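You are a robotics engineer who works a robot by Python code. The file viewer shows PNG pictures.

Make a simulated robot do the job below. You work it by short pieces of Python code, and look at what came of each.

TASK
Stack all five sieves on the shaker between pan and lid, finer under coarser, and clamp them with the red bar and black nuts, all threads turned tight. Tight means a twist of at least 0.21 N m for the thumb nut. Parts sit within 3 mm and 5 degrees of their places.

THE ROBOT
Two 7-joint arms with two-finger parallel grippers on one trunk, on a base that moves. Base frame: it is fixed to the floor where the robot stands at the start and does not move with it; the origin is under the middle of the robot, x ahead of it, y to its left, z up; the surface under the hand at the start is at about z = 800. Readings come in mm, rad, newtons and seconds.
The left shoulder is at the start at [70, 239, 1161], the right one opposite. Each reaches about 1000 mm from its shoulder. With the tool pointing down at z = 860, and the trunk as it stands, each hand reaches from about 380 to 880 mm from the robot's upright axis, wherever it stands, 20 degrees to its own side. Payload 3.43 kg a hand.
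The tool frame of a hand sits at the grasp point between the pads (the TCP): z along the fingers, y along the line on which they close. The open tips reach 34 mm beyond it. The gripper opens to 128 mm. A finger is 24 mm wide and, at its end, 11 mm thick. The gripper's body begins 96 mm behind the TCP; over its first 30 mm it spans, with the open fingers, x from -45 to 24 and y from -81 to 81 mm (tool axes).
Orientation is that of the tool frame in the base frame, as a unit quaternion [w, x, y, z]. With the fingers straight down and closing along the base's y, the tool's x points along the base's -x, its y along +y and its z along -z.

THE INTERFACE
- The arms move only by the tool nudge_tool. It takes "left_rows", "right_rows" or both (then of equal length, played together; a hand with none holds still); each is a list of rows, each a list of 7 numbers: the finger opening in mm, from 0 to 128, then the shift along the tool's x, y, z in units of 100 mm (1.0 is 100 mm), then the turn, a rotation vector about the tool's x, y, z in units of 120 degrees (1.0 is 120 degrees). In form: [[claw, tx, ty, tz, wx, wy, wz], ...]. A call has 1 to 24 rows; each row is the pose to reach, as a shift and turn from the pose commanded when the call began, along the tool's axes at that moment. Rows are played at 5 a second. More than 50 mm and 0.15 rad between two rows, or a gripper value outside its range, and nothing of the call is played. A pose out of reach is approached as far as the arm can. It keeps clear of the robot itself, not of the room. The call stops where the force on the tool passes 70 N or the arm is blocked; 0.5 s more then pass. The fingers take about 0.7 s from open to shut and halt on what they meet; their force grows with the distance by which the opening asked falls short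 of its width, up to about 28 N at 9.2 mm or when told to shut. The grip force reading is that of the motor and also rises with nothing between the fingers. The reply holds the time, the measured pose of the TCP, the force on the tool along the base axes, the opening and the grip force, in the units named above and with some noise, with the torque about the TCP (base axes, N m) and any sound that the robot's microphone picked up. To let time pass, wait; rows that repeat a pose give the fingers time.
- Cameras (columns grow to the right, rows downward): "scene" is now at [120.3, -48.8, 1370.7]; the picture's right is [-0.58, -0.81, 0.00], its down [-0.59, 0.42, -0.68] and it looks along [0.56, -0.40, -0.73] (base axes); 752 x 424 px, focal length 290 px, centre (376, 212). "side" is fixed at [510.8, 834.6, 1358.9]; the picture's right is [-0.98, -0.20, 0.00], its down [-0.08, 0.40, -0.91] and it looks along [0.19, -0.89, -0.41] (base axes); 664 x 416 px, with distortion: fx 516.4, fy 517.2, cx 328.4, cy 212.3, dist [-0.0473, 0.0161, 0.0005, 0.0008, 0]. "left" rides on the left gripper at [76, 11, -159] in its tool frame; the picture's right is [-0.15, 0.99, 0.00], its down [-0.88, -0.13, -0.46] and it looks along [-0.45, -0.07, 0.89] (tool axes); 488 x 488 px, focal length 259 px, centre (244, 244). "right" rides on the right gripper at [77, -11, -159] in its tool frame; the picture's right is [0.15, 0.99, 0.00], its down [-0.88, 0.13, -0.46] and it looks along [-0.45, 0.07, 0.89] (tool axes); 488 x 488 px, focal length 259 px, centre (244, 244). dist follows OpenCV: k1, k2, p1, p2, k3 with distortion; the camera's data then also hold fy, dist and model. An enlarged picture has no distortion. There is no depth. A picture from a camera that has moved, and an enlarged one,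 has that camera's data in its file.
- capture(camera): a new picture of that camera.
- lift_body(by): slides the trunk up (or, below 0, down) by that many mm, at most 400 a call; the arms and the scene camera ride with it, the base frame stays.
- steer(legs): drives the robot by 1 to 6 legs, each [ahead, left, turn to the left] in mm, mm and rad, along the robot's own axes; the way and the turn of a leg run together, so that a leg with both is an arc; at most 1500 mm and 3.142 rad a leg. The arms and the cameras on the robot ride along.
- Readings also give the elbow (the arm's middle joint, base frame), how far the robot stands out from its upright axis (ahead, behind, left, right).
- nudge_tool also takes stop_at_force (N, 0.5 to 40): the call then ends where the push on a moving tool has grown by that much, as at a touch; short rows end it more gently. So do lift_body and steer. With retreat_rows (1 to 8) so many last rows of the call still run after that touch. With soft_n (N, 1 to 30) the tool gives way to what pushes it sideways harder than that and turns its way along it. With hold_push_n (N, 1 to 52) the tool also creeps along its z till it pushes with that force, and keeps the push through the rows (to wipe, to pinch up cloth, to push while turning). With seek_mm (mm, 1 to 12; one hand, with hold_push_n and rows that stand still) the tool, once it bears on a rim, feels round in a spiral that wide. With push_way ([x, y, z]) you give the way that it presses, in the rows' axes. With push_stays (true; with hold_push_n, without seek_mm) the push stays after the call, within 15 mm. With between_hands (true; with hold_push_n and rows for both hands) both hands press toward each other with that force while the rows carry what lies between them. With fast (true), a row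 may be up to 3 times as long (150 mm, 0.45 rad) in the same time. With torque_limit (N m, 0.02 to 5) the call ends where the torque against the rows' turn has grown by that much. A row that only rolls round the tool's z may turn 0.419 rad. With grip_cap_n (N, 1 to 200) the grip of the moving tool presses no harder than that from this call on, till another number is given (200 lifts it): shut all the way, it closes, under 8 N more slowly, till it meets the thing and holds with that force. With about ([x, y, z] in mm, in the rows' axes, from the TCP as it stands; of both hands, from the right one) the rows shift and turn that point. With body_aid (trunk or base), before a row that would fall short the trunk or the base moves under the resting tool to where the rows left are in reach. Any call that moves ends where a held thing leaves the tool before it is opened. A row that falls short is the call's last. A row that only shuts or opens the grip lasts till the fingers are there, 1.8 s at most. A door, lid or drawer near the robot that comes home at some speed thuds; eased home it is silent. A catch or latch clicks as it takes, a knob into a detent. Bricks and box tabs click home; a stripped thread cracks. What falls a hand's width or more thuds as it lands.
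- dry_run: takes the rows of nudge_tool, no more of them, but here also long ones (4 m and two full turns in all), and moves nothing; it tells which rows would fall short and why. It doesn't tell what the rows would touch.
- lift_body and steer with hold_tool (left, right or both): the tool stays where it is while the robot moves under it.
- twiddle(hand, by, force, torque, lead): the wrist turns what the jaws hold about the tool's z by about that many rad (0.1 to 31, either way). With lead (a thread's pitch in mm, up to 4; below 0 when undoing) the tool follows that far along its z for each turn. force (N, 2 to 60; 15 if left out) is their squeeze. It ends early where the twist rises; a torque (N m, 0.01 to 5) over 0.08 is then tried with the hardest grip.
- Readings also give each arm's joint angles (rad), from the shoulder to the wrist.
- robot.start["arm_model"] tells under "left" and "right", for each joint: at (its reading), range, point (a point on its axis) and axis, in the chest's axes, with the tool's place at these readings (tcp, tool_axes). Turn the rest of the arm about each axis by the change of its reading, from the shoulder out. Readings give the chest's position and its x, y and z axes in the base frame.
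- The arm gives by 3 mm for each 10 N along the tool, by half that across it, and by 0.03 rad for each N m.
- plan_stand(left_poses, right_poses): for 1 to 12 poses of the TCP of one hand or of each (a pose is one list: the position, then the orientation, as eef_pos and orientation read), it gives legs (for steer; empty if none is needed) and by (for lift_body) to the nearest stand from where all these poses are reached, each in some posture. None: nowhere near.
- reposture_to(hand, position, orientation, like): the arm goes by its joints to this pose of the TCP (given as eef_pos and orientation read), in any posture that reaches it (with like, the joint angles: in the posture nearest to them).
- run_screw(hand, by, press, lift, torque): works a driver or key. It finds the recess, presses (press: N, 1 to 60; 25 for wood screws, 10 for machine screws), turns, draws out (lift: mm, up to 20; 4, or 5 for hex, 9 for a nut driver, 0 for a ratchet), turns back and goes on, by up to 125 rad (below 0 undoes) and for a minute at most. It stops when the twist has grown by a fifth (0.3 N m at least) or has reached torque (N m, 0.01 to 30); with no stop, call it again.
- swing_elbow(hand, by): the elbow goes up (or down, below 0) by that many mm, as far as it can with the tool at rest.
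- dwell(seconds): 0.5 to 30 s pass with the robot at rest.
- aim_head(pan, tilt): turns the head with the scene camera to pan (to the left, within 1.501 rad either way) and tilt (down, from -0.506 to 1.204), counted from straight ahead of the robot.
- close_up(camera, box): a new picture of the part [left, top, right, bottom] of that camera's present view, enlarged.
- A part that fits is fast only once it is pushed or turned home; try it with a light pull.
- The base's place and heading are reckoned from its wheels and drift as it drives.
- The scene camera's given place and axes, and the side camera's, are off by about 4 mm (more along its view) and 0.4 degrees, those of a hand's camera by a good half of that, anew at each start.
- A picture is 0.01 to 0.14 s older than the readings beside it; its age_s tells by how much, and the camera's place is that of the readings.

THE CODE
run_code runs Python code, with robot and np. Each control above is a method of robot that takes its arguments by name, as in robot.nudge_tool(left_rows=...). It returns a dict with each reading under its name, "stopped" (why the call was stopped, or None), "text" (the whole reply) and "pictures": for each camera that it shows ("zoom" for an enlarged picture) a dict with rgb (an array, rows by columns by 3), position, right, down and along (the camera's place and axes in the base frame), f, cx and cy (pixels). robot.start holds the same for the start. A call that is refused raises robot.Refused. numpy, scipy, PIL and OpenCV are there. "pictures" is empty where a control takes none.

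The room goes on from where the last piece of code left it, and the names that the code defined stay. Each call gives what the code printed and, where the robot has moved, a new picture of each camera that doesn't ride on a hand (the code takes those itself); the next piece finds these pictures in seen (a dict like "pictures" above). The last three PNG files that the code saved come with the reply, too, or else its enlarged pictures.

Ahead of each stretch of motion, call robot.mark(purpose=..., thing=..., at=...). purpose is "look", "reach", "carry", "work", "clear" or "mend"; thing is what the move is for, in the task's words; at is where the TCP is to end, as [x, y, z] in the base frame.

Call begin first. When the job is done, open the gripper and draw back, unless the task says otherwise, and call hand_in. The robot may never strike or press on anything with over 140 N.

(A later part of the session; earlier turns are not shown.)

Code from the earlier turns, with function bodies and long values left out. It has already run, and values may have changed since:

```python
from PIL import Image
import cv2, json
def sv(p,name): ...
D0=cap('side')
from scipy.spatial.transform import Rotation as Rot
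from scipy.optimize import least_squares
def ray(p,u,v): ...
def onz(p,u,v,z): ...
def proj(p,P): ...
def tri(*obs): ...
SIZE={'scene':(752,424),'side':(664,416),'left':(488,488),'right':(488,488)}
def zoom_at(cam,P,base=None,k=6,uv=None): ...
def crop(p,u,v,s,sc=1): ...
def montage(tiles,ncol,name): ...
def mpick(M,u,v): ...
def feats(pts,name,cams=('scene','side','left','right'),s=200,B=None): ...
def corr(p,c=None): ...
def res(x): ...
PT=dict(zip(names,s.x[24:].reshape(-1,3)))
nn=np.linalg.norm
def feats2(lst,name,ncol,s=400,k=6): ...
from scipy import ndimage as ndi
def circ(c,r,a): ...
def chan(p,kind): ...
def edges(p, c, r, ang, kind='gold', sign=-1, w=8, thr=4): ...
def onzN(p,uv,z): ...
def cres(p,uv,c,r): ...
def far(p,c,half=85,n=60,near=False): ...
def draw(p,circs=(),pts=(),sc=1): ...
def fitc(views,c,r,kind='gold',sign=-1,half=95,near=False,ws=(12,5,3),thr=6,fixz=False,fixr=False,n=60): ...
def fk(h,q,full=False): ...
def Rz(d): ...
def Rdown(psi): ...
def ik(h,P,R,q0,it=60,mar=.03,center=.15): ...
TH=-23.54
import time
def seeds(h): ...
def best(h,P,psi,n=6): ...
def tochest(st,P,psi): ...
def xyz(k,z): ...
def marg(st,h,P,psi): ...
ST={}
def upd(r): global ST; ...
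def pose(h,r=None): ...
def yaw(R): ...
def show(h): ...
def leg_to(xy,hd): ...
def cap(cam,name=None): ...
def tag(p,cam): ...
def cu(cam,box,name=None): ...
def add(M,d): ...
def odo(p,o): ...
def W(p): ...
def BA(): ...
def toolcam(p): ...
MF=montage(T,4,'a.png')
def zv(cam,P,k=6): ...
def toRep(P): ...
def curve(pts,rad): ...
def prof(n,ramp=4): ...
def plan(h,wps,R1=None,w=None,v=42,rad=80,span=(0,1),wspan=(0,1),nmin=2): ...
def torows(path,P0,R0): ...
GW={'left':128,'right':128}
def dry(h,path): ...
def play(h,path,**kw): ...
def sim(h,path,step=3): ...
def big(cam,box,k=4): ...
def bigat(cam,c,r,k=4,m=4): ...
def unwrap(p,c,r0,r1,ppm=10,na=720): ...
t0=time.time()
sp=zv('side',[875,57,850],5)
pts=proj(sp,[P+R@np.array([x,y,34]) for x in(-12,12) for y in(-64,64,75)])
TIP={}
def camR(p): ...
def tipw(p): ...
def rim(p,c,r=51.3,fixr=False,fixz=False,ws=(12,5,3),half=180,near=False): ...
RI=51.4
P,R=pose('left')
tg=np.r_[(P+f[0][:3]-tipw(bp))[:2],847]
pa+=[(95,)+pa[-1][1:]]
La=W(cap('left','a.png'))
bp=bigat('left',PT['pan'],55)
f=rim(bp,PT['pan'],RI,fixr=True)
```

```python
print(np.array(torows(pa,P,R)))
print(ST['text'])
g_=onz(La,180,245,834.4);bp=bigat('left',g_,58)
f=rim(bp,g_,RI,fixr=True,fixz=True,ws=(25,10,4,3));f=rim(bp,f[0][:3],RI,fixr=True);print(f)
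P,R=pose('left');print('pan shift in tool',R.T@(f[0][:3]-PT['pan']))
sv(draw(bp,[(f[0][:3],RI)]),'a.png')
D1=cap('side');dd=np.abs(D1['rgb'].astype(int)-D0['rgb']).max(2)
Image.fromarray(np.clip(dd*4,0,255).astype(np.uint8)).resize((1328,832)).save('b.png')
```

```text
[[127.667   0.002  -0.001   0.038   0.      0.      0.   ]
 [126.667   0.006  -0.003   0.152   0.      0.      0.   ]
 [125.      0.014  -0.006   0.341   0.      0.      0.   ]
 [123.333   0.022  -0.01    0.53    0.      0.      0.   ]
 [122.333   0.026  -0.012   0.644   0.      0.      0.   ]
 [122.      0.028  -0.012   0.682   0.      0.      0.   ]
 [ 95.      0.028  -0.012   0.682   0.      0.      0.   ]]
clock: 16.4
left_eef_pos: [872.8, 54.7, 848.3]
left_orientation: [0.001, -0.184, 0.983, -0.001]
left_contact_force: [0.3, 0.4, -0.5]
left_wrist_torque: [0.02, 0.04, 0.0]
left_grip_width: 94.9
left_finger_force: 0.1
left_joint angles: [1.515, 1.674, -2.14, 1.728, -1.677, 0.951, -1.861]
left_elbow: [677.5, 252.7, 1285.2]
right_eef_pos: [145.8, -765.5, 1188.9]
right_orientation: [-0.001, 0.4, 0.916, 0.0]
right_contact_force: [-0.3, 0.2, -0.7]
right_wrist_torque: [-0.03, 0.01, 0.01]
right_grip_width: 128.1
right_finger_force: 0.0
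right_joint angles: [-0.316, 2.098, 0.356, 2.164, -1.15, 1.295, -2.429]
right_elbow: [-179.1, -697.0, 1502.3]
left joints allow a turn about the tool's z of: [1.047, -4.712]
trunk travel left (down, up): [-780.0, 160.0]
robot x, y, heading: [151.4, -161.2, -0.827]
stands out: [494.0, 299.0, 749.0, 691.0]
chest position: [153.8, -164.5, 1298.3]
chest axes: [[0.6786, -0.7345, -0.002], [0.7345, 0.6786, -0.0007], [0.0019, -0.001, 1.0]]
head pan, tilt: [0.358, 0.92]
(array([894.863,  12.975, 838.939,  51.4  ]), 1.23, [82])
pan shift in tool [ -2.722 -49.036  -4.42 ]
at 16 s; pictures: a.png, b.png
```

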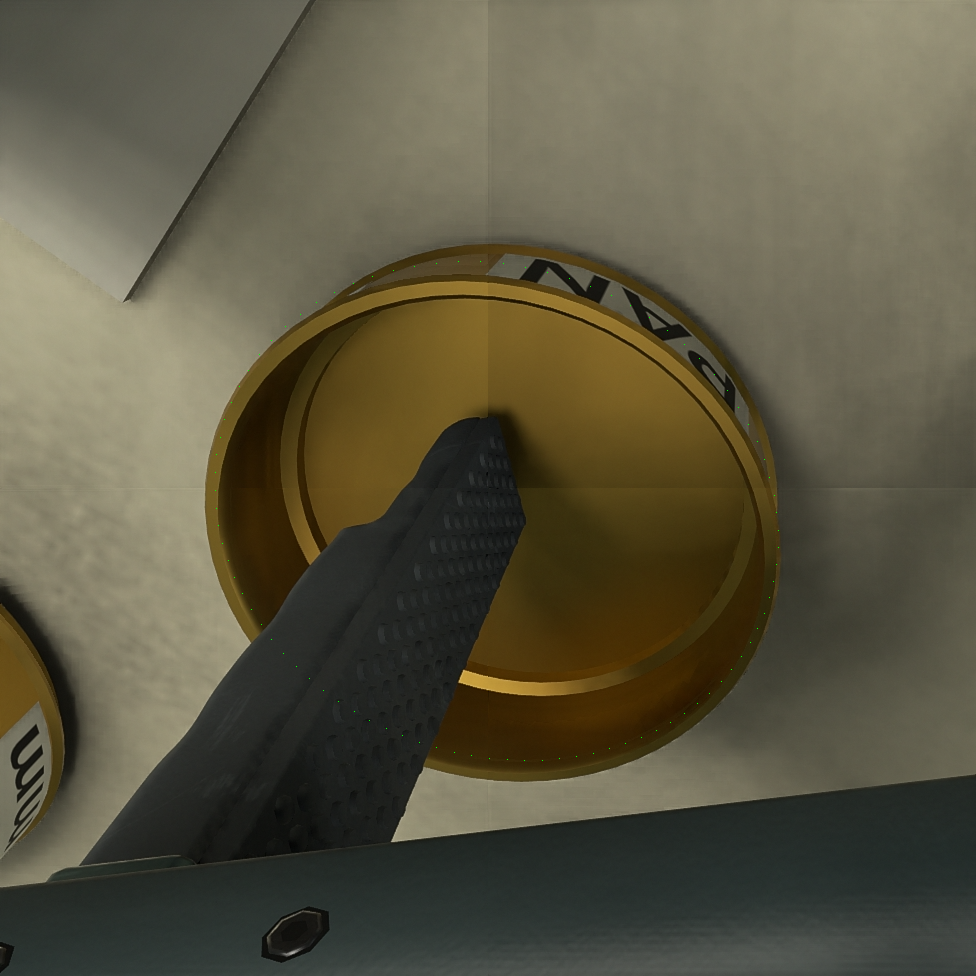

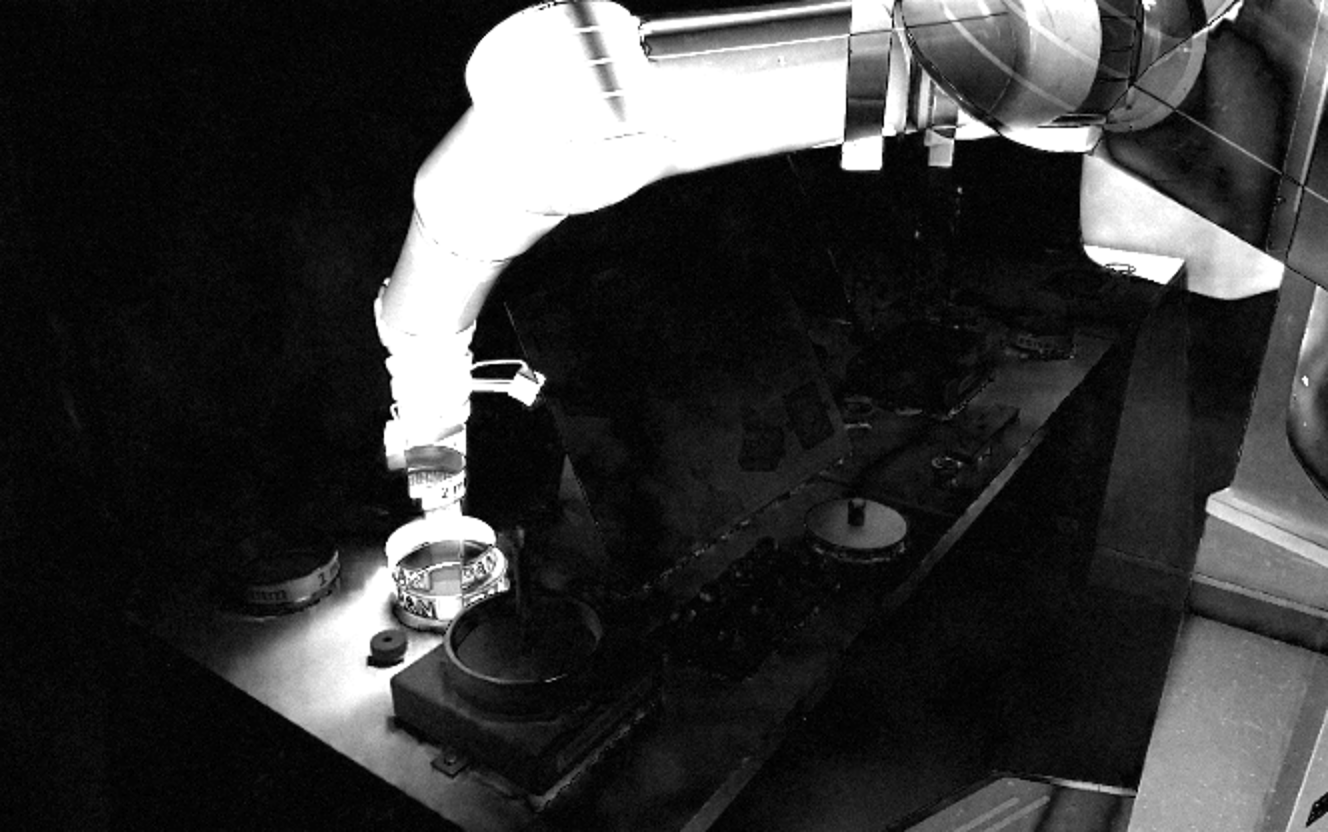

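```python
def pickcirc(p,uvs,z):
    Q=onzN(p,np.array(uvs,float),z)[:,:2];A=np.c_[2*Q,np.ones(len(Q))];s=np.linalg.lstsq(A,(Q**2).sum(1),rcond=None)[0]
    return np.r_[s[:2],z],np.sqrt(s[2]+s[:2]@s[:2])
c,r_=pickcirc(bp,[(217,490),(460,292),(765,560),(530,770),(700,385)],834.4);print(c,r_)
bp=bigat('left',c,56)
f=rim(bp,c,RI,fixr=True,ws=(5,3,3));print(f, R.T@(f[0][:3]-tipw(bp)))
c=f[0][:3]
# profile: rays on the far side, at given radii
def z_at_r(p,u,v,c,r):
    o,d=ray(p,u,v);a=d[:2]@d[:2];b=2*d[:2]@(o[:2]-c[:2]);cc=(o[:2]-c[:2])@(o[:2]-c[:2])-r*r
    D=np.sqrt(b*b-4*a*cc);return [round(float(o[2]+d[2]*t-c[2]),1) for t in((-b-D)/2/a,(-b+D)/2/a)]
s05=zv('side',PT['s05']-[0,0,15],6);u,v=proj(s05,PT['s05']-[0,0,15])[0];s05=crop(s05,u,v,260,4);sv(s05,'a.png')
s1=zv('side',PT['s1']-[0,0,15],6);u,v=proj(s1,PT['s1']-[0,0,15])[0];s1=crop(s1,u,v,380,3);s1['rgb']=(255*(s1['rgb']/255)**.7).astype(np.uint8);sv(s1,'b.png')
sv(draw(bp,[(c,RI),(c-[0,0,25],50.3),(c-[0,0,25],47),(c-[0,0,31],47)]),'c.png')
```

```text
[901.182  11.938 834.4  ] 51.88778523414888
(array([901.625,  11.972, 835.261,  51.4  ]), 0.49, [157]) [-10.567 -50.508 -18.759]
at 16 s; pictures: a.png, b.png, c.png
```

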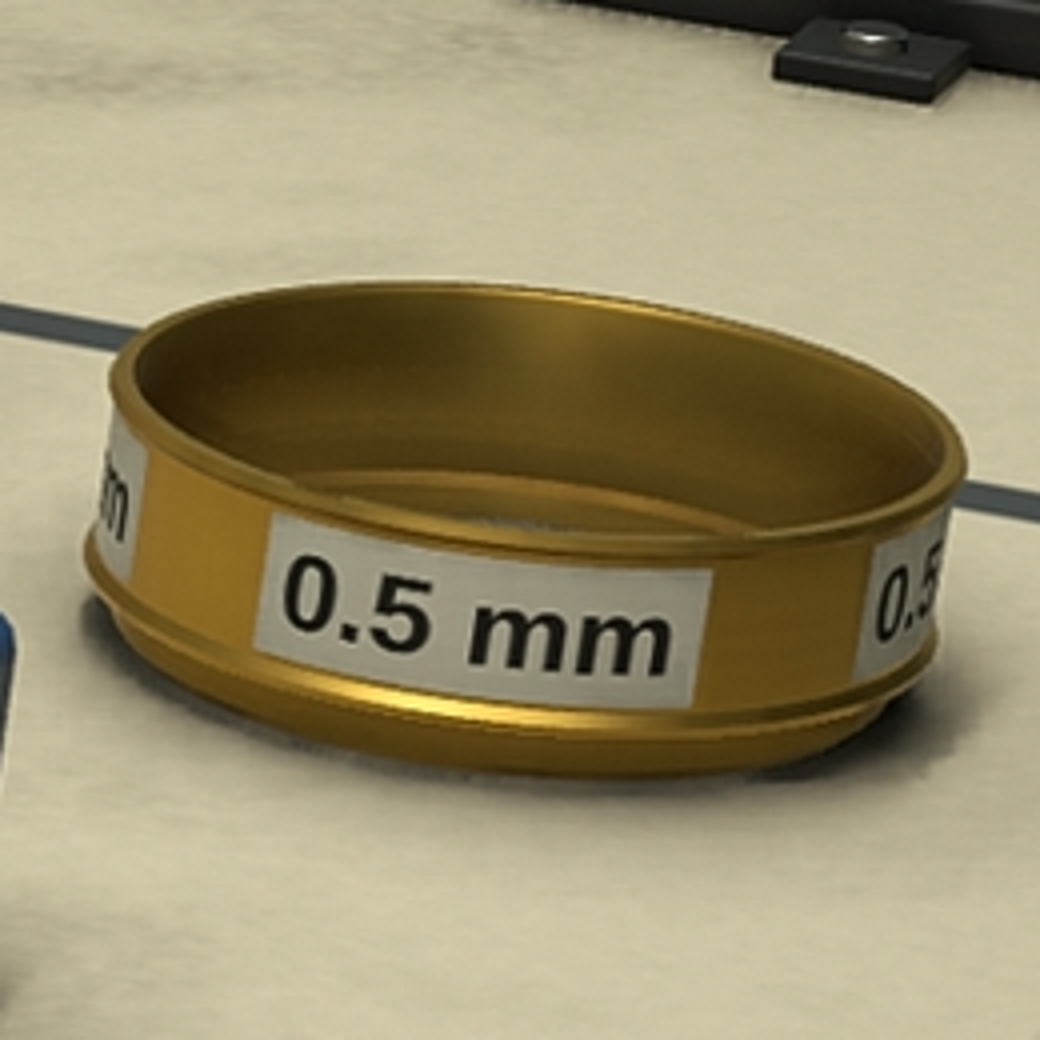

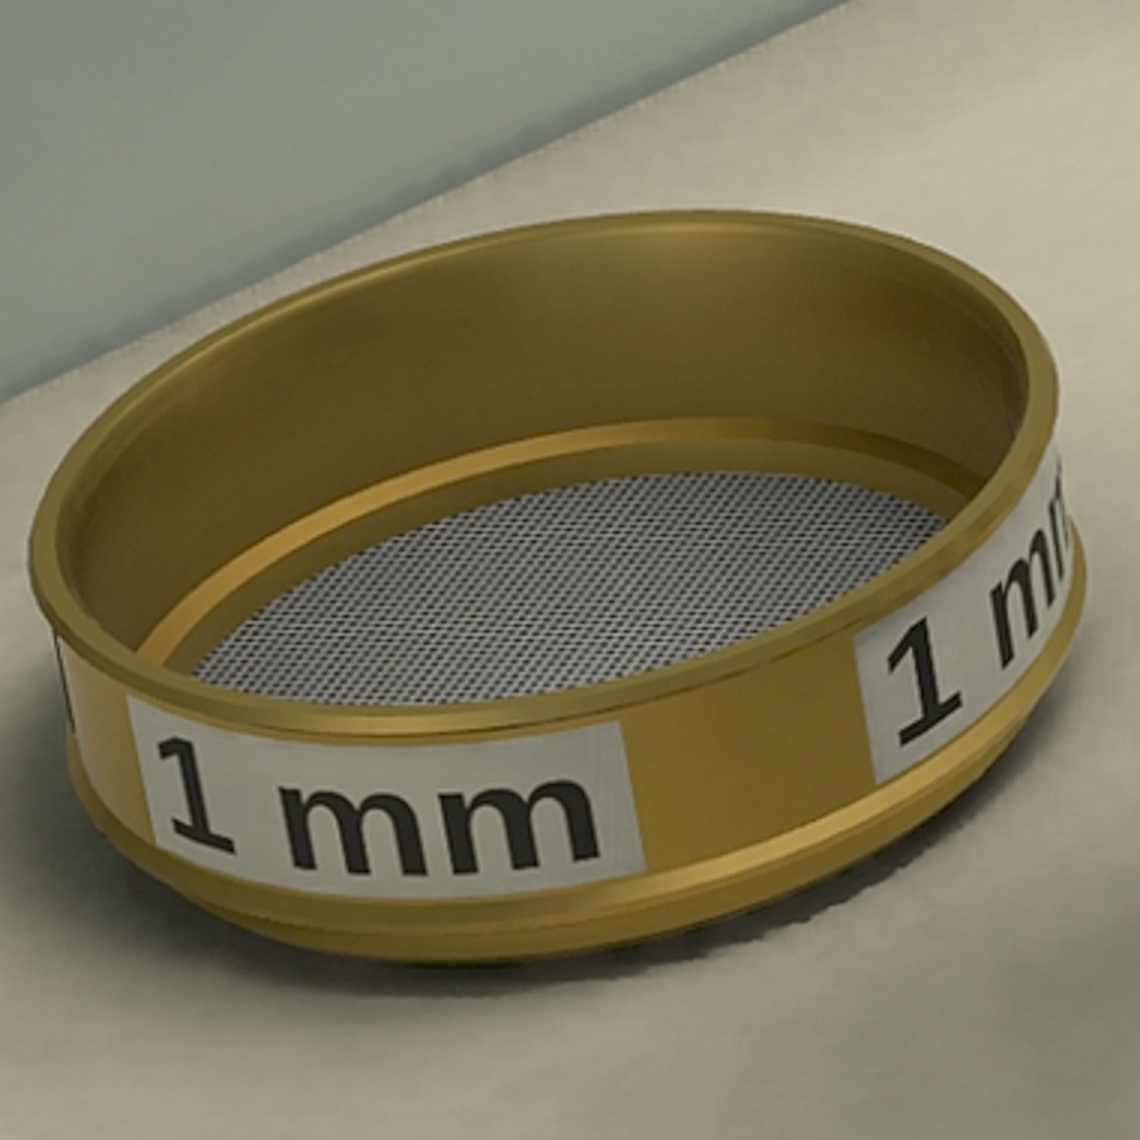

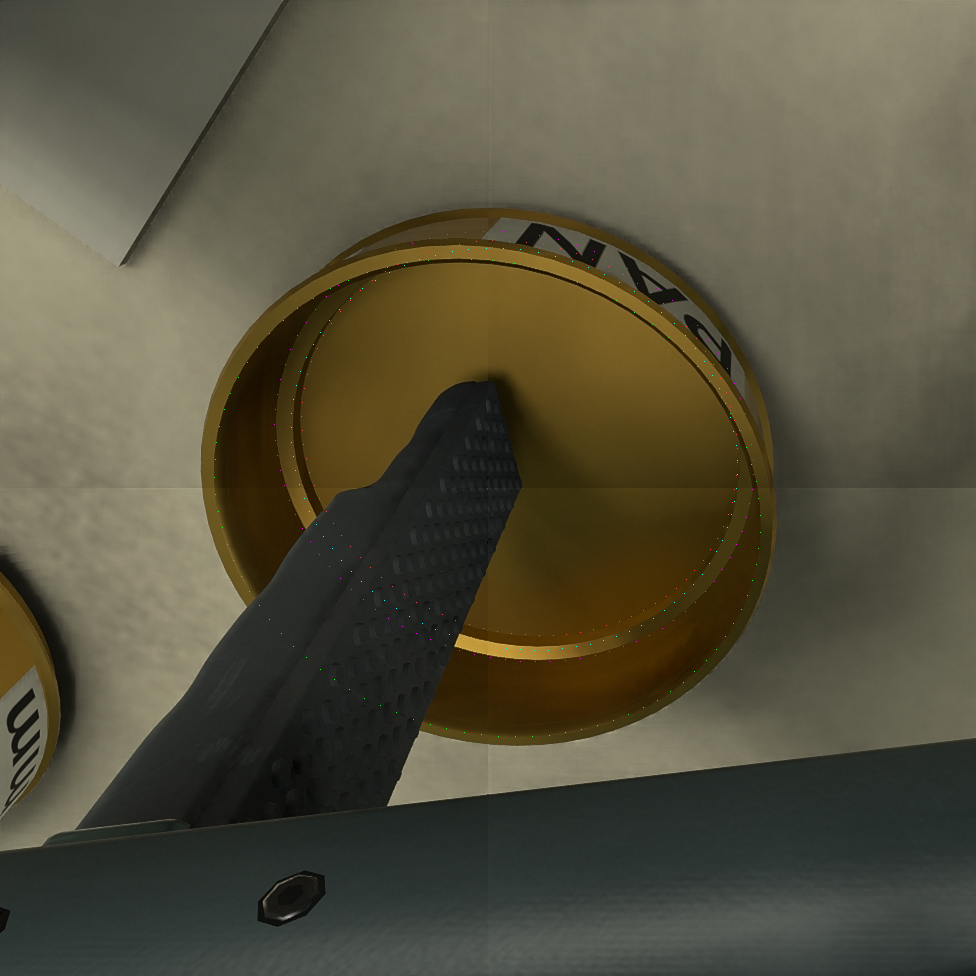

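```python
def plan(h,wps,R1=None,w=None,v=42,rad=80,span=(0,1),wat=0,nmin=2):
    P0,R0=pose(h);R1=R0 if R1 is None else R1
    C,s=curve([P0]+list(wps),rad);rv=Rot.from_matrix(R0.T@R1).as_rotvec()
    w0=GW[h];w=w0 if w is None else w
    for n in range(nmin,200):
        u=prof(n,3);Ps=np.stack([np.interp(u*s[-1],s,C[:,i]) for i in range(3)],1)
        f=np.clip((u-span[0])/(span[1]-span[0]),0,1)
        if np.diff(np.r_[0,u]).max()*s[-1]<=v and np.diff(np.r_[0,f]).max()*nn(rv)<=.145: break
    return [(w if c>=wat else w0,P,R0@Rot.from_rotvec(rv*a).as_matrix()) for P,a,c in zip(Ps,f,u)]
P,R=pose('left');tg=P+R@[-10.6,1.0,2.0]
robot.mark(purpose='mend',thing='pan',at=tg.tolist())
play('left',plan('left',[tg],w=20,nmin=3))
play('left',[(0,)+pose('left')],grip_cap_n=22)
La=W(cap('left','a.png'))
bp=bigat('left',c,56);f=rim(bp,c,RI,fixr=True,ws=(8,4,3));print(f,pose('left')[1].T@(f[0][:3]-tipw(bp)))
sv(zv('side',c,5),'b.png');sv(bp,'c.png')
```

```text
left t 17.4 stop: None P [880.6  59.  845.4] yaw 21.2 tilt [-0.005 -0.003] F [0.1, -0.2, 0.5] T [0.01, 0.0, -0.03] w 20.6 gf 0.1 
   q [1.51, 1.662, -2.142, 1.689, -1.648, 0.941, -1.897] elb [681.8, 249.7, 1282.7] chest [153.9, -164.4, 1298.3]
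   ["left joints allow a turn about the tool's z of: [1.047, -4.887]"]
left t 18.1 stop: None P [880.9  59.3 845.3] yaw 21.2 tilt [-0.005 -0.003] F [0.0, -1.3, -0.3] T [-0.01, -0.03, -0.02] w 4.7 gf 28.0 
   q [1.508, 1.66, -2.142, 1.686, -1.644, 0.942, -1.899] elb [684.0, 249.1, 1284.0] chest [153.8, -164.5, 1298.3]
   ["left joints allow a turn about the tool's z of: [1.047, -4.887]"]
(array([902.853,  11.405, 833.653,  51.4  ]), 0.31, [152]) [ -0.38  -52.099 -21.332]
at 18 s; pictures: scene, side, a.png, b.png, c.png
```

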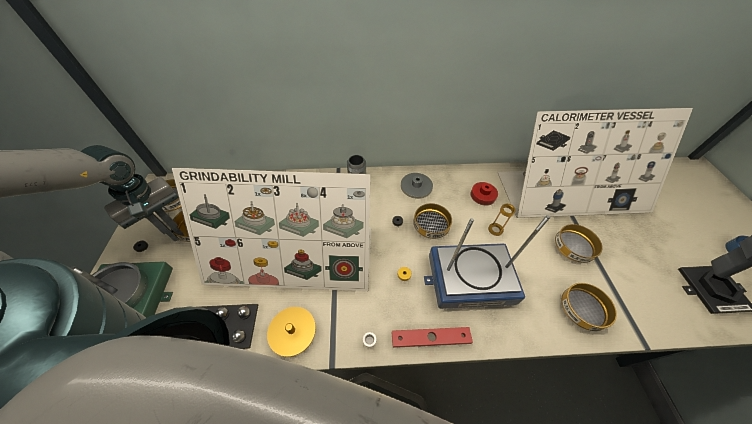

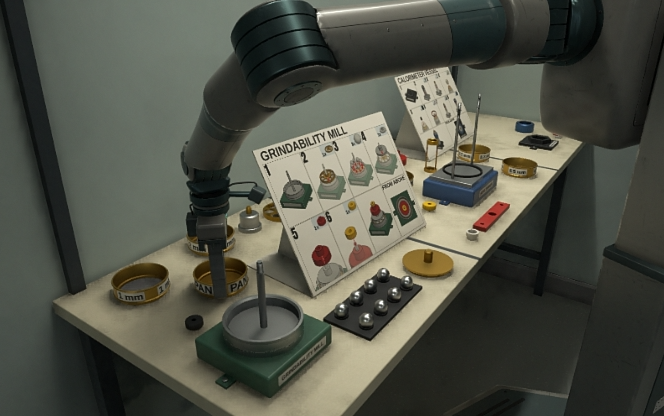

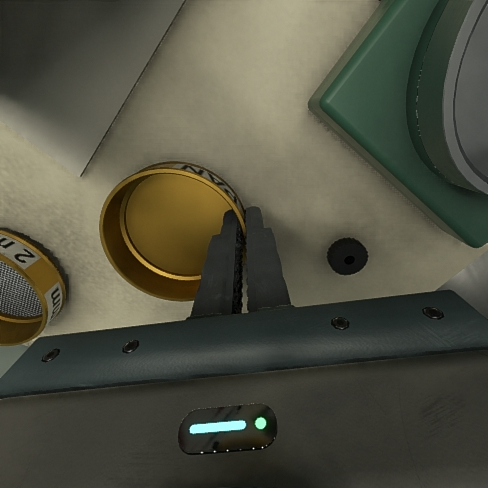

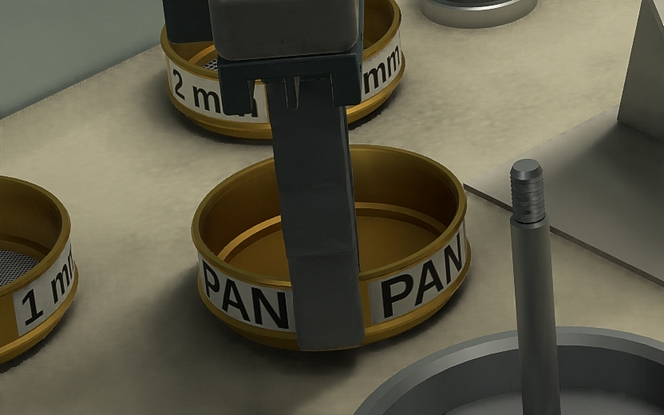

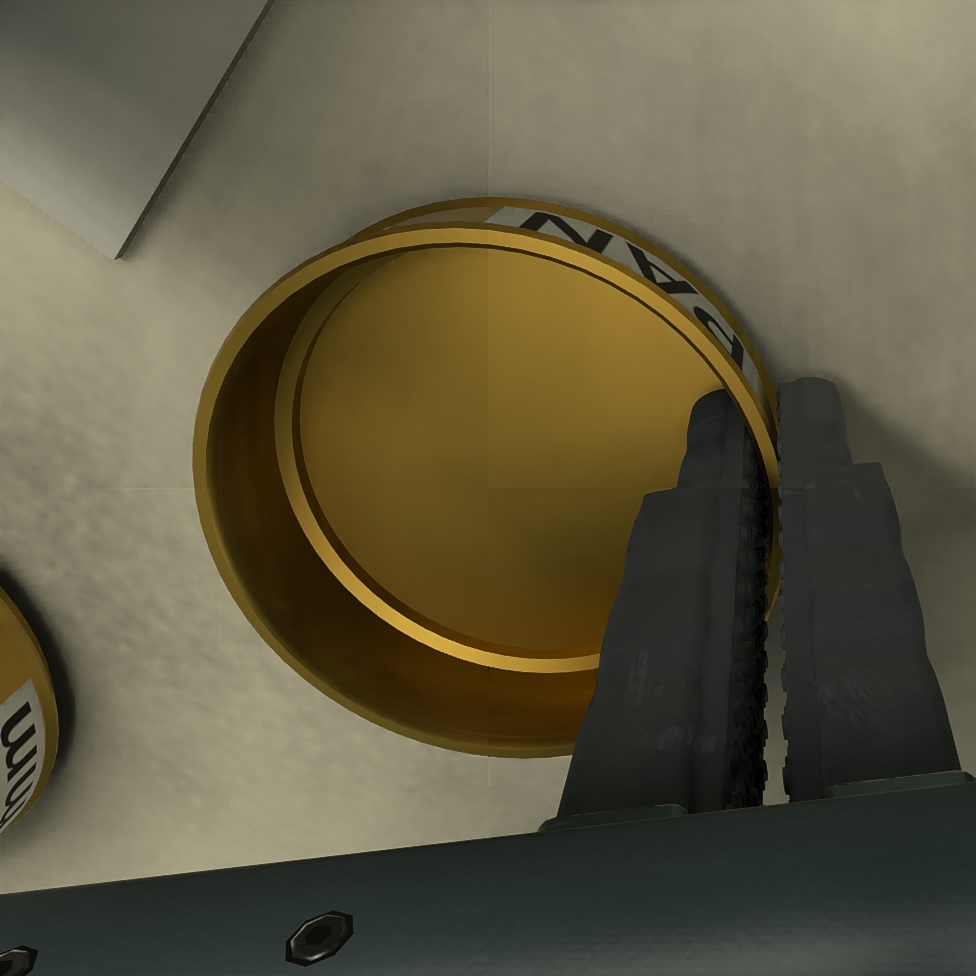

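```python
def tilted(p,c,t):
    # camera as seen from a frame in which the tilted circle (normal [tx,ty,1]) is level
    Rm=Rot.from_rotvec([t[1],-t[0],0]).as_matrix();q=dict(p)
    for k in('right','down','along'): q[k]=Rm@p[k]
    q['position']=Rm@(p['position']-c)+c;return q
def fit5(views,c,specs,t=(0,0),ws=(10,5,3,3)):
    # specs: (r,dz,sign,half,near,kind)
    x=np.r_[c,t].astype(float)
    for w in ws:
        E=[(p,sp,edges(tilted(p,x[:3],x[3:]),x[:3]+[0,0,sp[1]],sp[0],far(p,x,sp[3],n=int(sp[3]),near=sp[4]),sp[5],sp[2],w,1.5)) for p in views for sp in specs]
        f=lambda x:np.concatenate([cres(tilted(p,x[:3],x[3:]),e,x[:3]+[0,0,sp[1]],sp[0]) for p,sp,e in E if len(e)])
        s=least_squares(f,x,loss='cauchy',f_scale=.6,x_scale=[1,1,1,.02,.02]);x=s.x
    return x,round(float(np.median(np.abs(s.fun))),2),[len(e[2]) for e in E]
RIM=[(RI,0,1,180,False,'log')]
def toolR(p): return camR(p)@TIP[p['cam']][1]
def held(h,rel,t=(0,0),ws=(14,6,3,3),name=None):
    p=W(cap(h));c=tipw(p)+toolR(p)@rel;b=bigat(h,c,56);x,e,n=fit5([b],c,RIM,t,ws);Rt=toolR(b)
    rel=Rt.T@(x[:3]-tipw(b));nt=Rt.T@np.r_[x[3:],1]
    print('held',x[:3].round(2),'tilt deg',np.degrees(x[3:]).round(2),'rel',rel.round(2),'n_tool deg',np.degrees(nt[:2]).round(2),e,n)
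    if name: sv(draw(tilted(b,x[:3],x[3:]),[(x[:3],RI)]),name)
    return x,rel,b
x,rel,b=held('left',np.array([-.4,-52.1,-21.3]))
P,R=pose('left')
robot.mark(purpose='carry',thing='pan',at=[372,-579,908])
play('left',plan('left',[P+[1,3,45]],v=20))
x,rel,b=held('left',rel,name='a.png',ws=(20,8,4,3))
s_=zv('side',x[:3],5);print(fit5([s_,b],x[:3],RIM,x[3:],ws=(6,4,3)));sv(s_,'b.png')
```

```text
held [902.79  11.54 835.3 ] tilt deg [-1.62 -0.29] rel [ -0.42 -51.9  -23.09] n_tool deg [1.84 0.38] 0.28 [137]
left t 19.4 stop: None P [883.4  63.6 890.4] yaw 21.2 tilt [-0.008 -0.002] F [-0.3, -0.7, -1.9] T [0.11, 0.02, 0.04] w 4.3 gf 28.1 
   q [1.536, 1.728, -2.023, 1.74, -1.651, 1.093, -1.918] elb [661.7, 267.8, 1287.3] chest [154.0, -164.3, 1298.3]
   ["left joints allow a turn about the tool's z of: [1.047, -4.887]"]
held [904.41  14.1  882.19] tilt deg [-1.51 -0.55] rel [ -0.32 -51.9  -23.09] n_tool deg [1.85 0.17] 0.26 [136]
(array([904.968,  14.008, 880.78 ,  -0.035,   0.019]), 0.76, [113, 140])
at 19 s; pictures: scene, side, a.png, b.png
```

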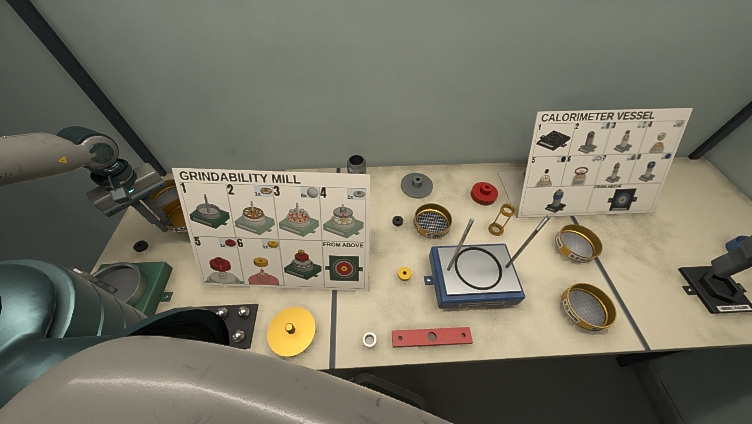

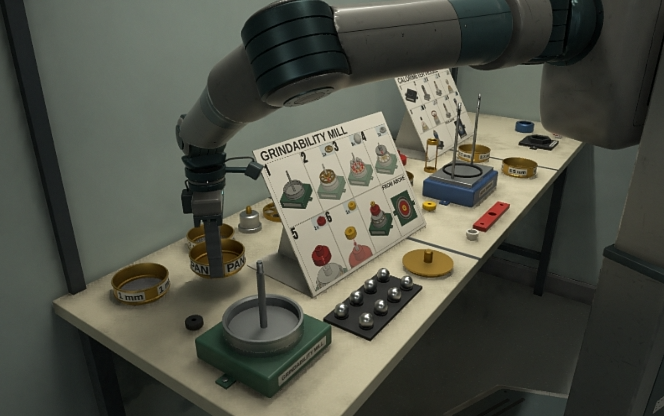

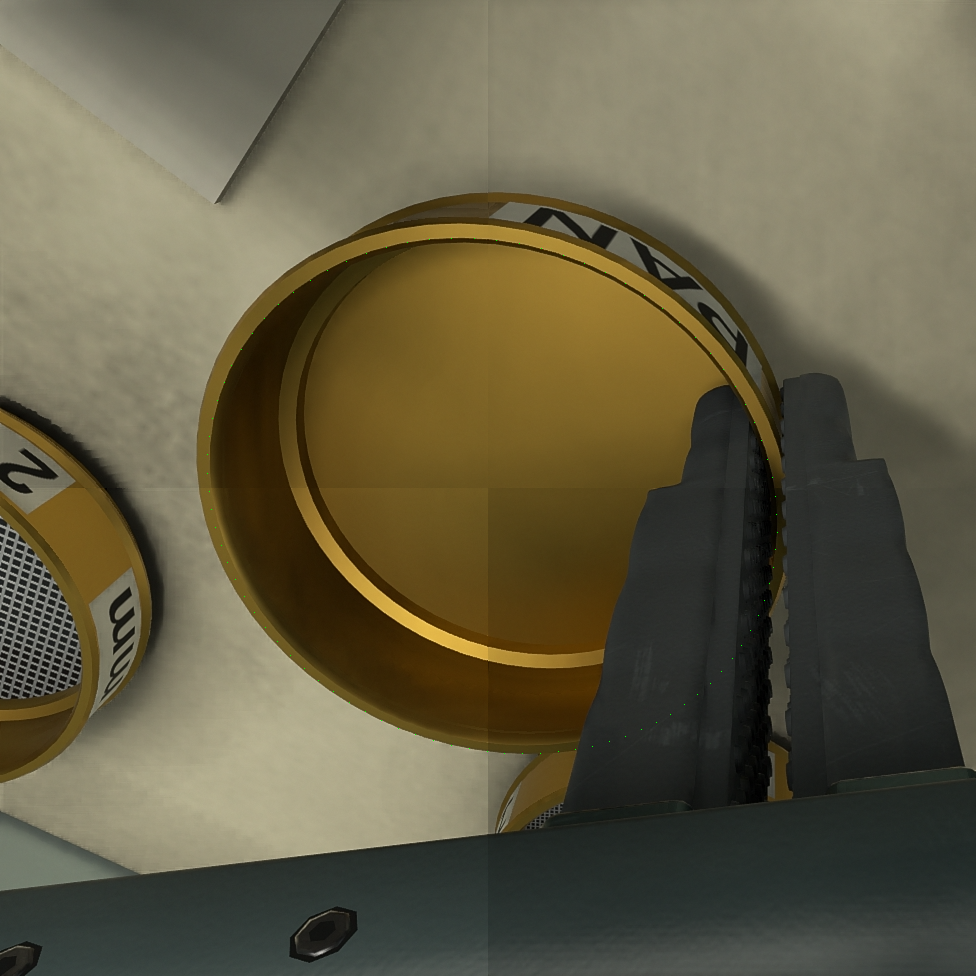

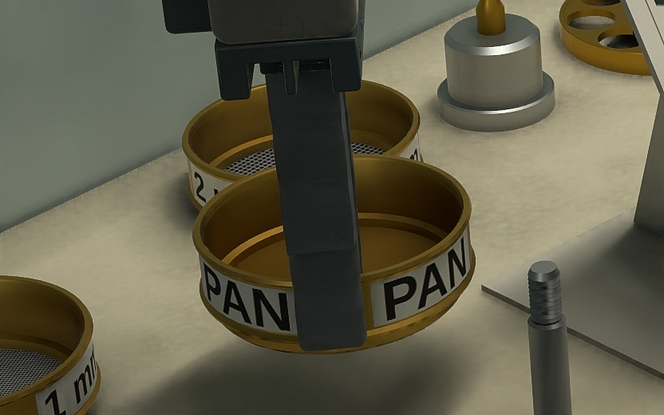

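```python
_chan=chan
def chan(p,kind):
    key='_'+kind
    if key in p: return p[key]
    I=p['rgb'].astype(np.float32)
    if kind=='blue': G=ndi.gaussian_filter(I[...,2],.7)
    elif kind=='lum': G=ndi.gaussian_filter(I@np.array([.3,.59,.11],np.float32),.7)
    else: G=_chan(p,kind)
    p[key]=G;return G
vs=[zv('right',PT['s05'],6),zv('scene',PT['s05'],5)]
for v in vs:
    for k in('blue','lum','log'): chan(v,k)
    fo=fitc([v],PT['s05'],53.6,'blue',1,half=100,thr=3,fixz=True,ws=(8,4,3));c=fo[0][:3]
    print(v['cam'],'outer',fo)
    print('  inner near',fitc([v],c,51.3,'lum',1,half=110,near=True,thr=2,fixz=True,ws=(4,3,3)))
    print('  ledge',fitc([v],c-[0,0,25],50.3,'lum',-1,half=100,thr=1,fixz=True,ws=(5,3,3)))
    print('  ledge in',fitc([v],c-[0,0,25],47,'lum',1,half=100,thr=1,fixz=True,ws=(5,3,3)))
sv(vs[0],'a.png')
Image.fromarray(np.vstack([unwrap(b,tipw(b)+toolR(b)@[-.4,-52.1,-21.3+dz],44,58,ppm=30,na=1200) for dz in (0,25)])).save('b.png')
```

```text
right outer (array([ 232.818, -796.943,  834.4  ,   52.529]), 0.46, [60])
  inner near (array([ 233.893, -795.675,  834.4  ,   50.967]), 0.09, [60])
  ledge (array([ 233.674, -795.469,  809.4  ,   50.   ]), 0.04, [60])
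  ledge in (array([ 233.429, -795.334,  809.4  ,   46.791]), 0.01, [60])
scene outer (array([ 232.569, -796.394,  834.4  ,   53.931]), 0.24, [60])
  inner near (array([ 232.509, -797.174,  834.4  ,   51.009]), 0.01, [60])
  ledge (array([ 232.44 , -796.631,  809.4  ,   49.775]), 0.02, [52])
  ledge in (array([ 232.464, -795.538,  809.4  ,   46.738]), 0.08, [57])
at 19 s; pictures: a.png, b.png
```

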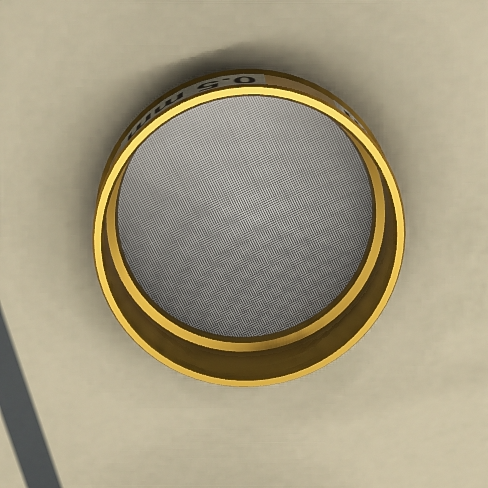

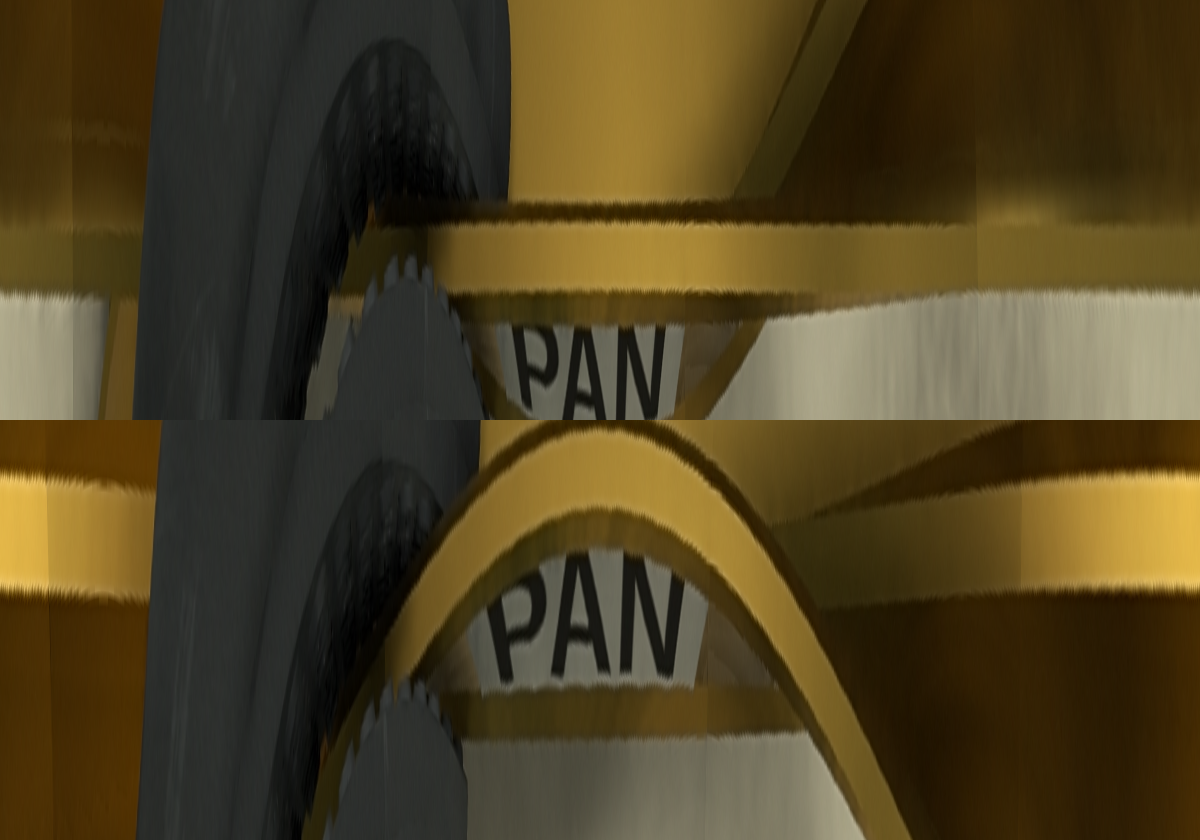

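```python
TOP=[(51.4,0,1,105,True,'log'),(53.65,0,-1,60,True,'lum'),(53.65,0,0,75,False,'lum')]
c0=tipw(b)+toolR(b)@[-.4,-52.1,-21.3]
x,e,n=fit5([b],c0,TOP,ws=(4,3,3));print(x,np.degrees(x[3:]),e,n)
tb=tilted(b,x[:3],x[3:]);E=edges(tb,x[:3]-[0,0,26.3],50.3,far(b,x,100,100),'log',-1,4,1.5)
s=least_squares(lambda y:cres(tb,E,x[:3]+[0,0,y[1]],y[0]),[50.3,-26.3],loss='cauchy');print('ledge',s.x,len(E))
RIM=TOP+[(s.x[0],s.x[1],-1,100,False,'log')]
x,rel,b=held('left',np.array([-.4,-52.1,-21.3]),ws=(5,3,3))
R1=Rdown(TH+80);tg=toRep(PT['ring'])-R1@[rel[0],rel[1],0]
P,R=pose('left')
pa=plan('left',[np.r_[P[:2]+[3,10],1165],[780,-270,1165],np.r_[tg[:2],1160],np.r_[tg[:2],1010]],R1,rad=[60,150,60],span=(.22,.8),v=48)
print(len(pa),tg);d=dry('left',pa);print(d);sim('left',pa)
```

```text
[904.38   14.054 880.966   0.002  -0.005] [ 0.126 -0.26 ] 0.24 [92, 54, 59]
ledge [ 50.369 -26.068] 79
held [904.38  14.05 880.97] tilt deg [ 0.12 -0.26] rel [ -0.27 -51.94 -21.87] n_tool deg [ 0.23 -0.15] 0.24 [92, 56, 58, 77]
29 [ 374.976 -572.152  867.802]
every row is in reach
0 [883.  64. 898.] err 0.0 [ 1.41  1.72 -1.9   1.74 -1.63  1.09 -1.92] [ 666.  267. 1292.]
3 [ 885.   68. 1009.] err 0.0 [ 1.28  1.81 -1.51  1.82 -1.55  1.35 -1.94] [ 641.  288. 1319.]
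6 [ 882.   60. 1149.] err 0.0 [ 1.18  1.83 -1.06  1.82 -1.44  1.68 -1.93] [ 638.  288. 1343.]
9 [ 841.  -72. 1165.] err 0.0 [ 1.    1.59 -0.72  1.99 -1.44  1.83 -1.42] [ 706.  225. 1312.]
12 [ 792. -205. 1165.] err 0.0 [ 1.33  1.27 -0.97  2.06 -1.45  1.93 -0.92] [ 774.  110. 1279.]
15 [ 708. -319. 1164.] err 0.0 [ 1.69  1.01 -1.42  2.12 -1.38  1.75 -0.46] [ 801.   -1. 1332.]
18 [ 596. -407. 1163.] err 0.0 [ 1.86  0.69 -1.63  2.14 -1.32  1.56 -0.03] [ 787. -128. 1395.]
21 [ 482. -492. 1161.] err 0.0 [ 1.91  0.34 -1.69  2.03 -1.28  1.43  0.3 ] [ 725. -260. 1434.]
24 [ 379. -569. 1128.] err 0.0 [ 1.88  0.03 -1.72  1.83 -1.3   1.36  0.41] [ 640. -364. 1425.]
27 [ 375. -572. 1018.] err 0.0 [ 1.69 -0.   -1.83  1.83 -1.51  1.3   0.47] [ 641. -384. 1343.]
28 [ 375. -572. 1010.] err 0.0 [ 1.67  0.   -1.82  1.82 -1.54  1.31  0.47] [ 643. -384. 1332.]
at 19 s; pictures: scene, side, 324_zoom.png, 325_zoom.png, 326_zoom.png
```

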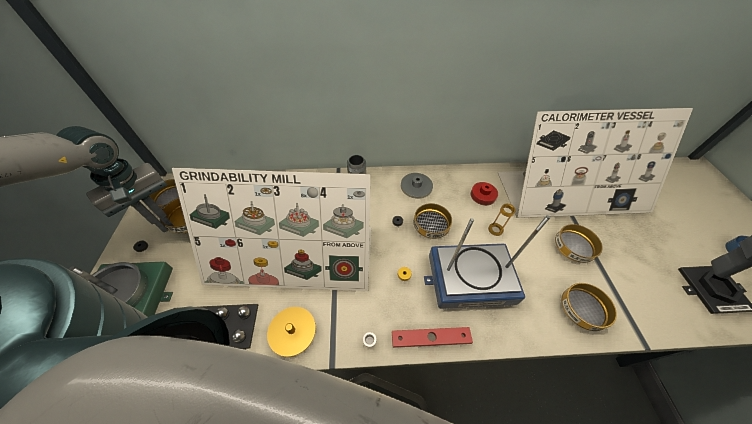

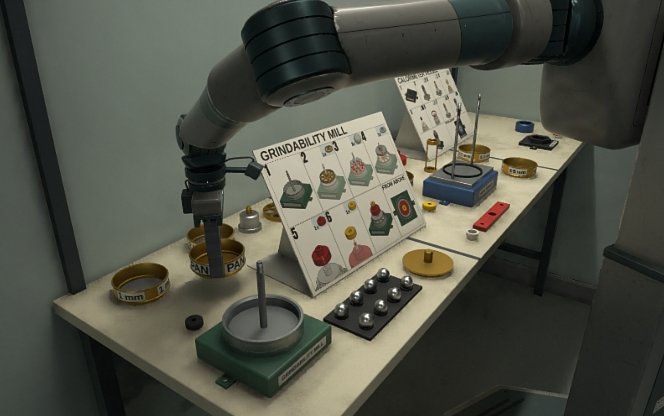

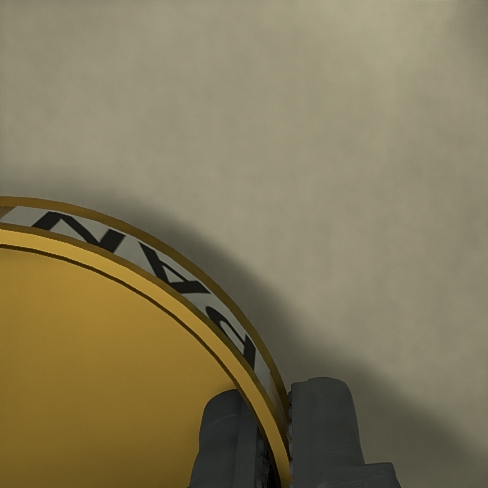

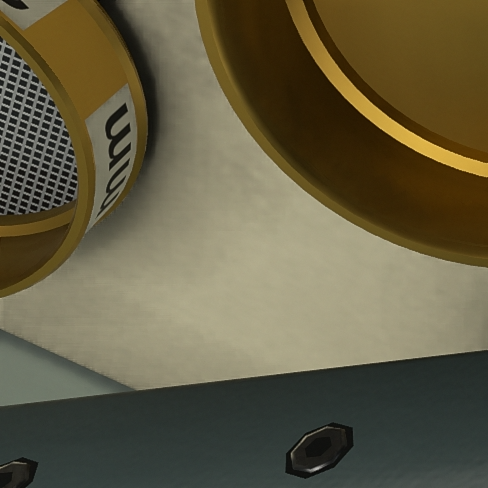

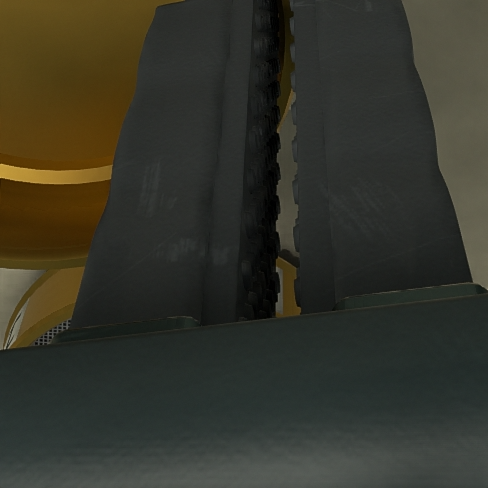

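```python
pa=plan('left',[np.r_[P[:2]+[3,10],1165],[760,-270,1165],np.r_[tg[:2],1145]],R1,rad=[60,150],span=(.25,.92),v=49.5)
print(len(pa))
robot.mark(purpose='carry',thing='pan',at=[float(tg[0]),float(tg[1]),907])
play('left',pa)
x,rel,b=held('left',rel,ws=(6,3,3),name='b.png')
La=W(cap('left'));sv(draw(La,[(PT['ring'],55.6)],proj(La,[PT[k] for k in('rodA','rodB','pl1','pl2','pl3','barA','barB')]),sc=2),'a.png')
```

```text
26
left t 26.4 stop: None P [ 374.9 -575.5 1139.5] yaw 56.5 tilt [0.005 0.003] F [0.5, -0.2, -1.9] T [0.04, 0.06, 0.02] w 4.3 gf 28.1 
   q [1.761, 0.03, -1.553, 1.82, -1.384, 1.55, 0.461] elb [644.4, -375.6, 1380.6] chest [153.5, -167.5, 1297.3]
   ["left joints allow a turn about the tool's z of: [3.491, -3.142]"]
held [ 419.15 -603.37 1129.98] tilt deg [-0.27 -0.45] rel [ -0.25 -52.04 -21.72] n_tool deg [ 0.26 -0.13] 0.24 [95, 60, 58, 78]
at 26 s; pictures: scene, side, b.png, a.png
```

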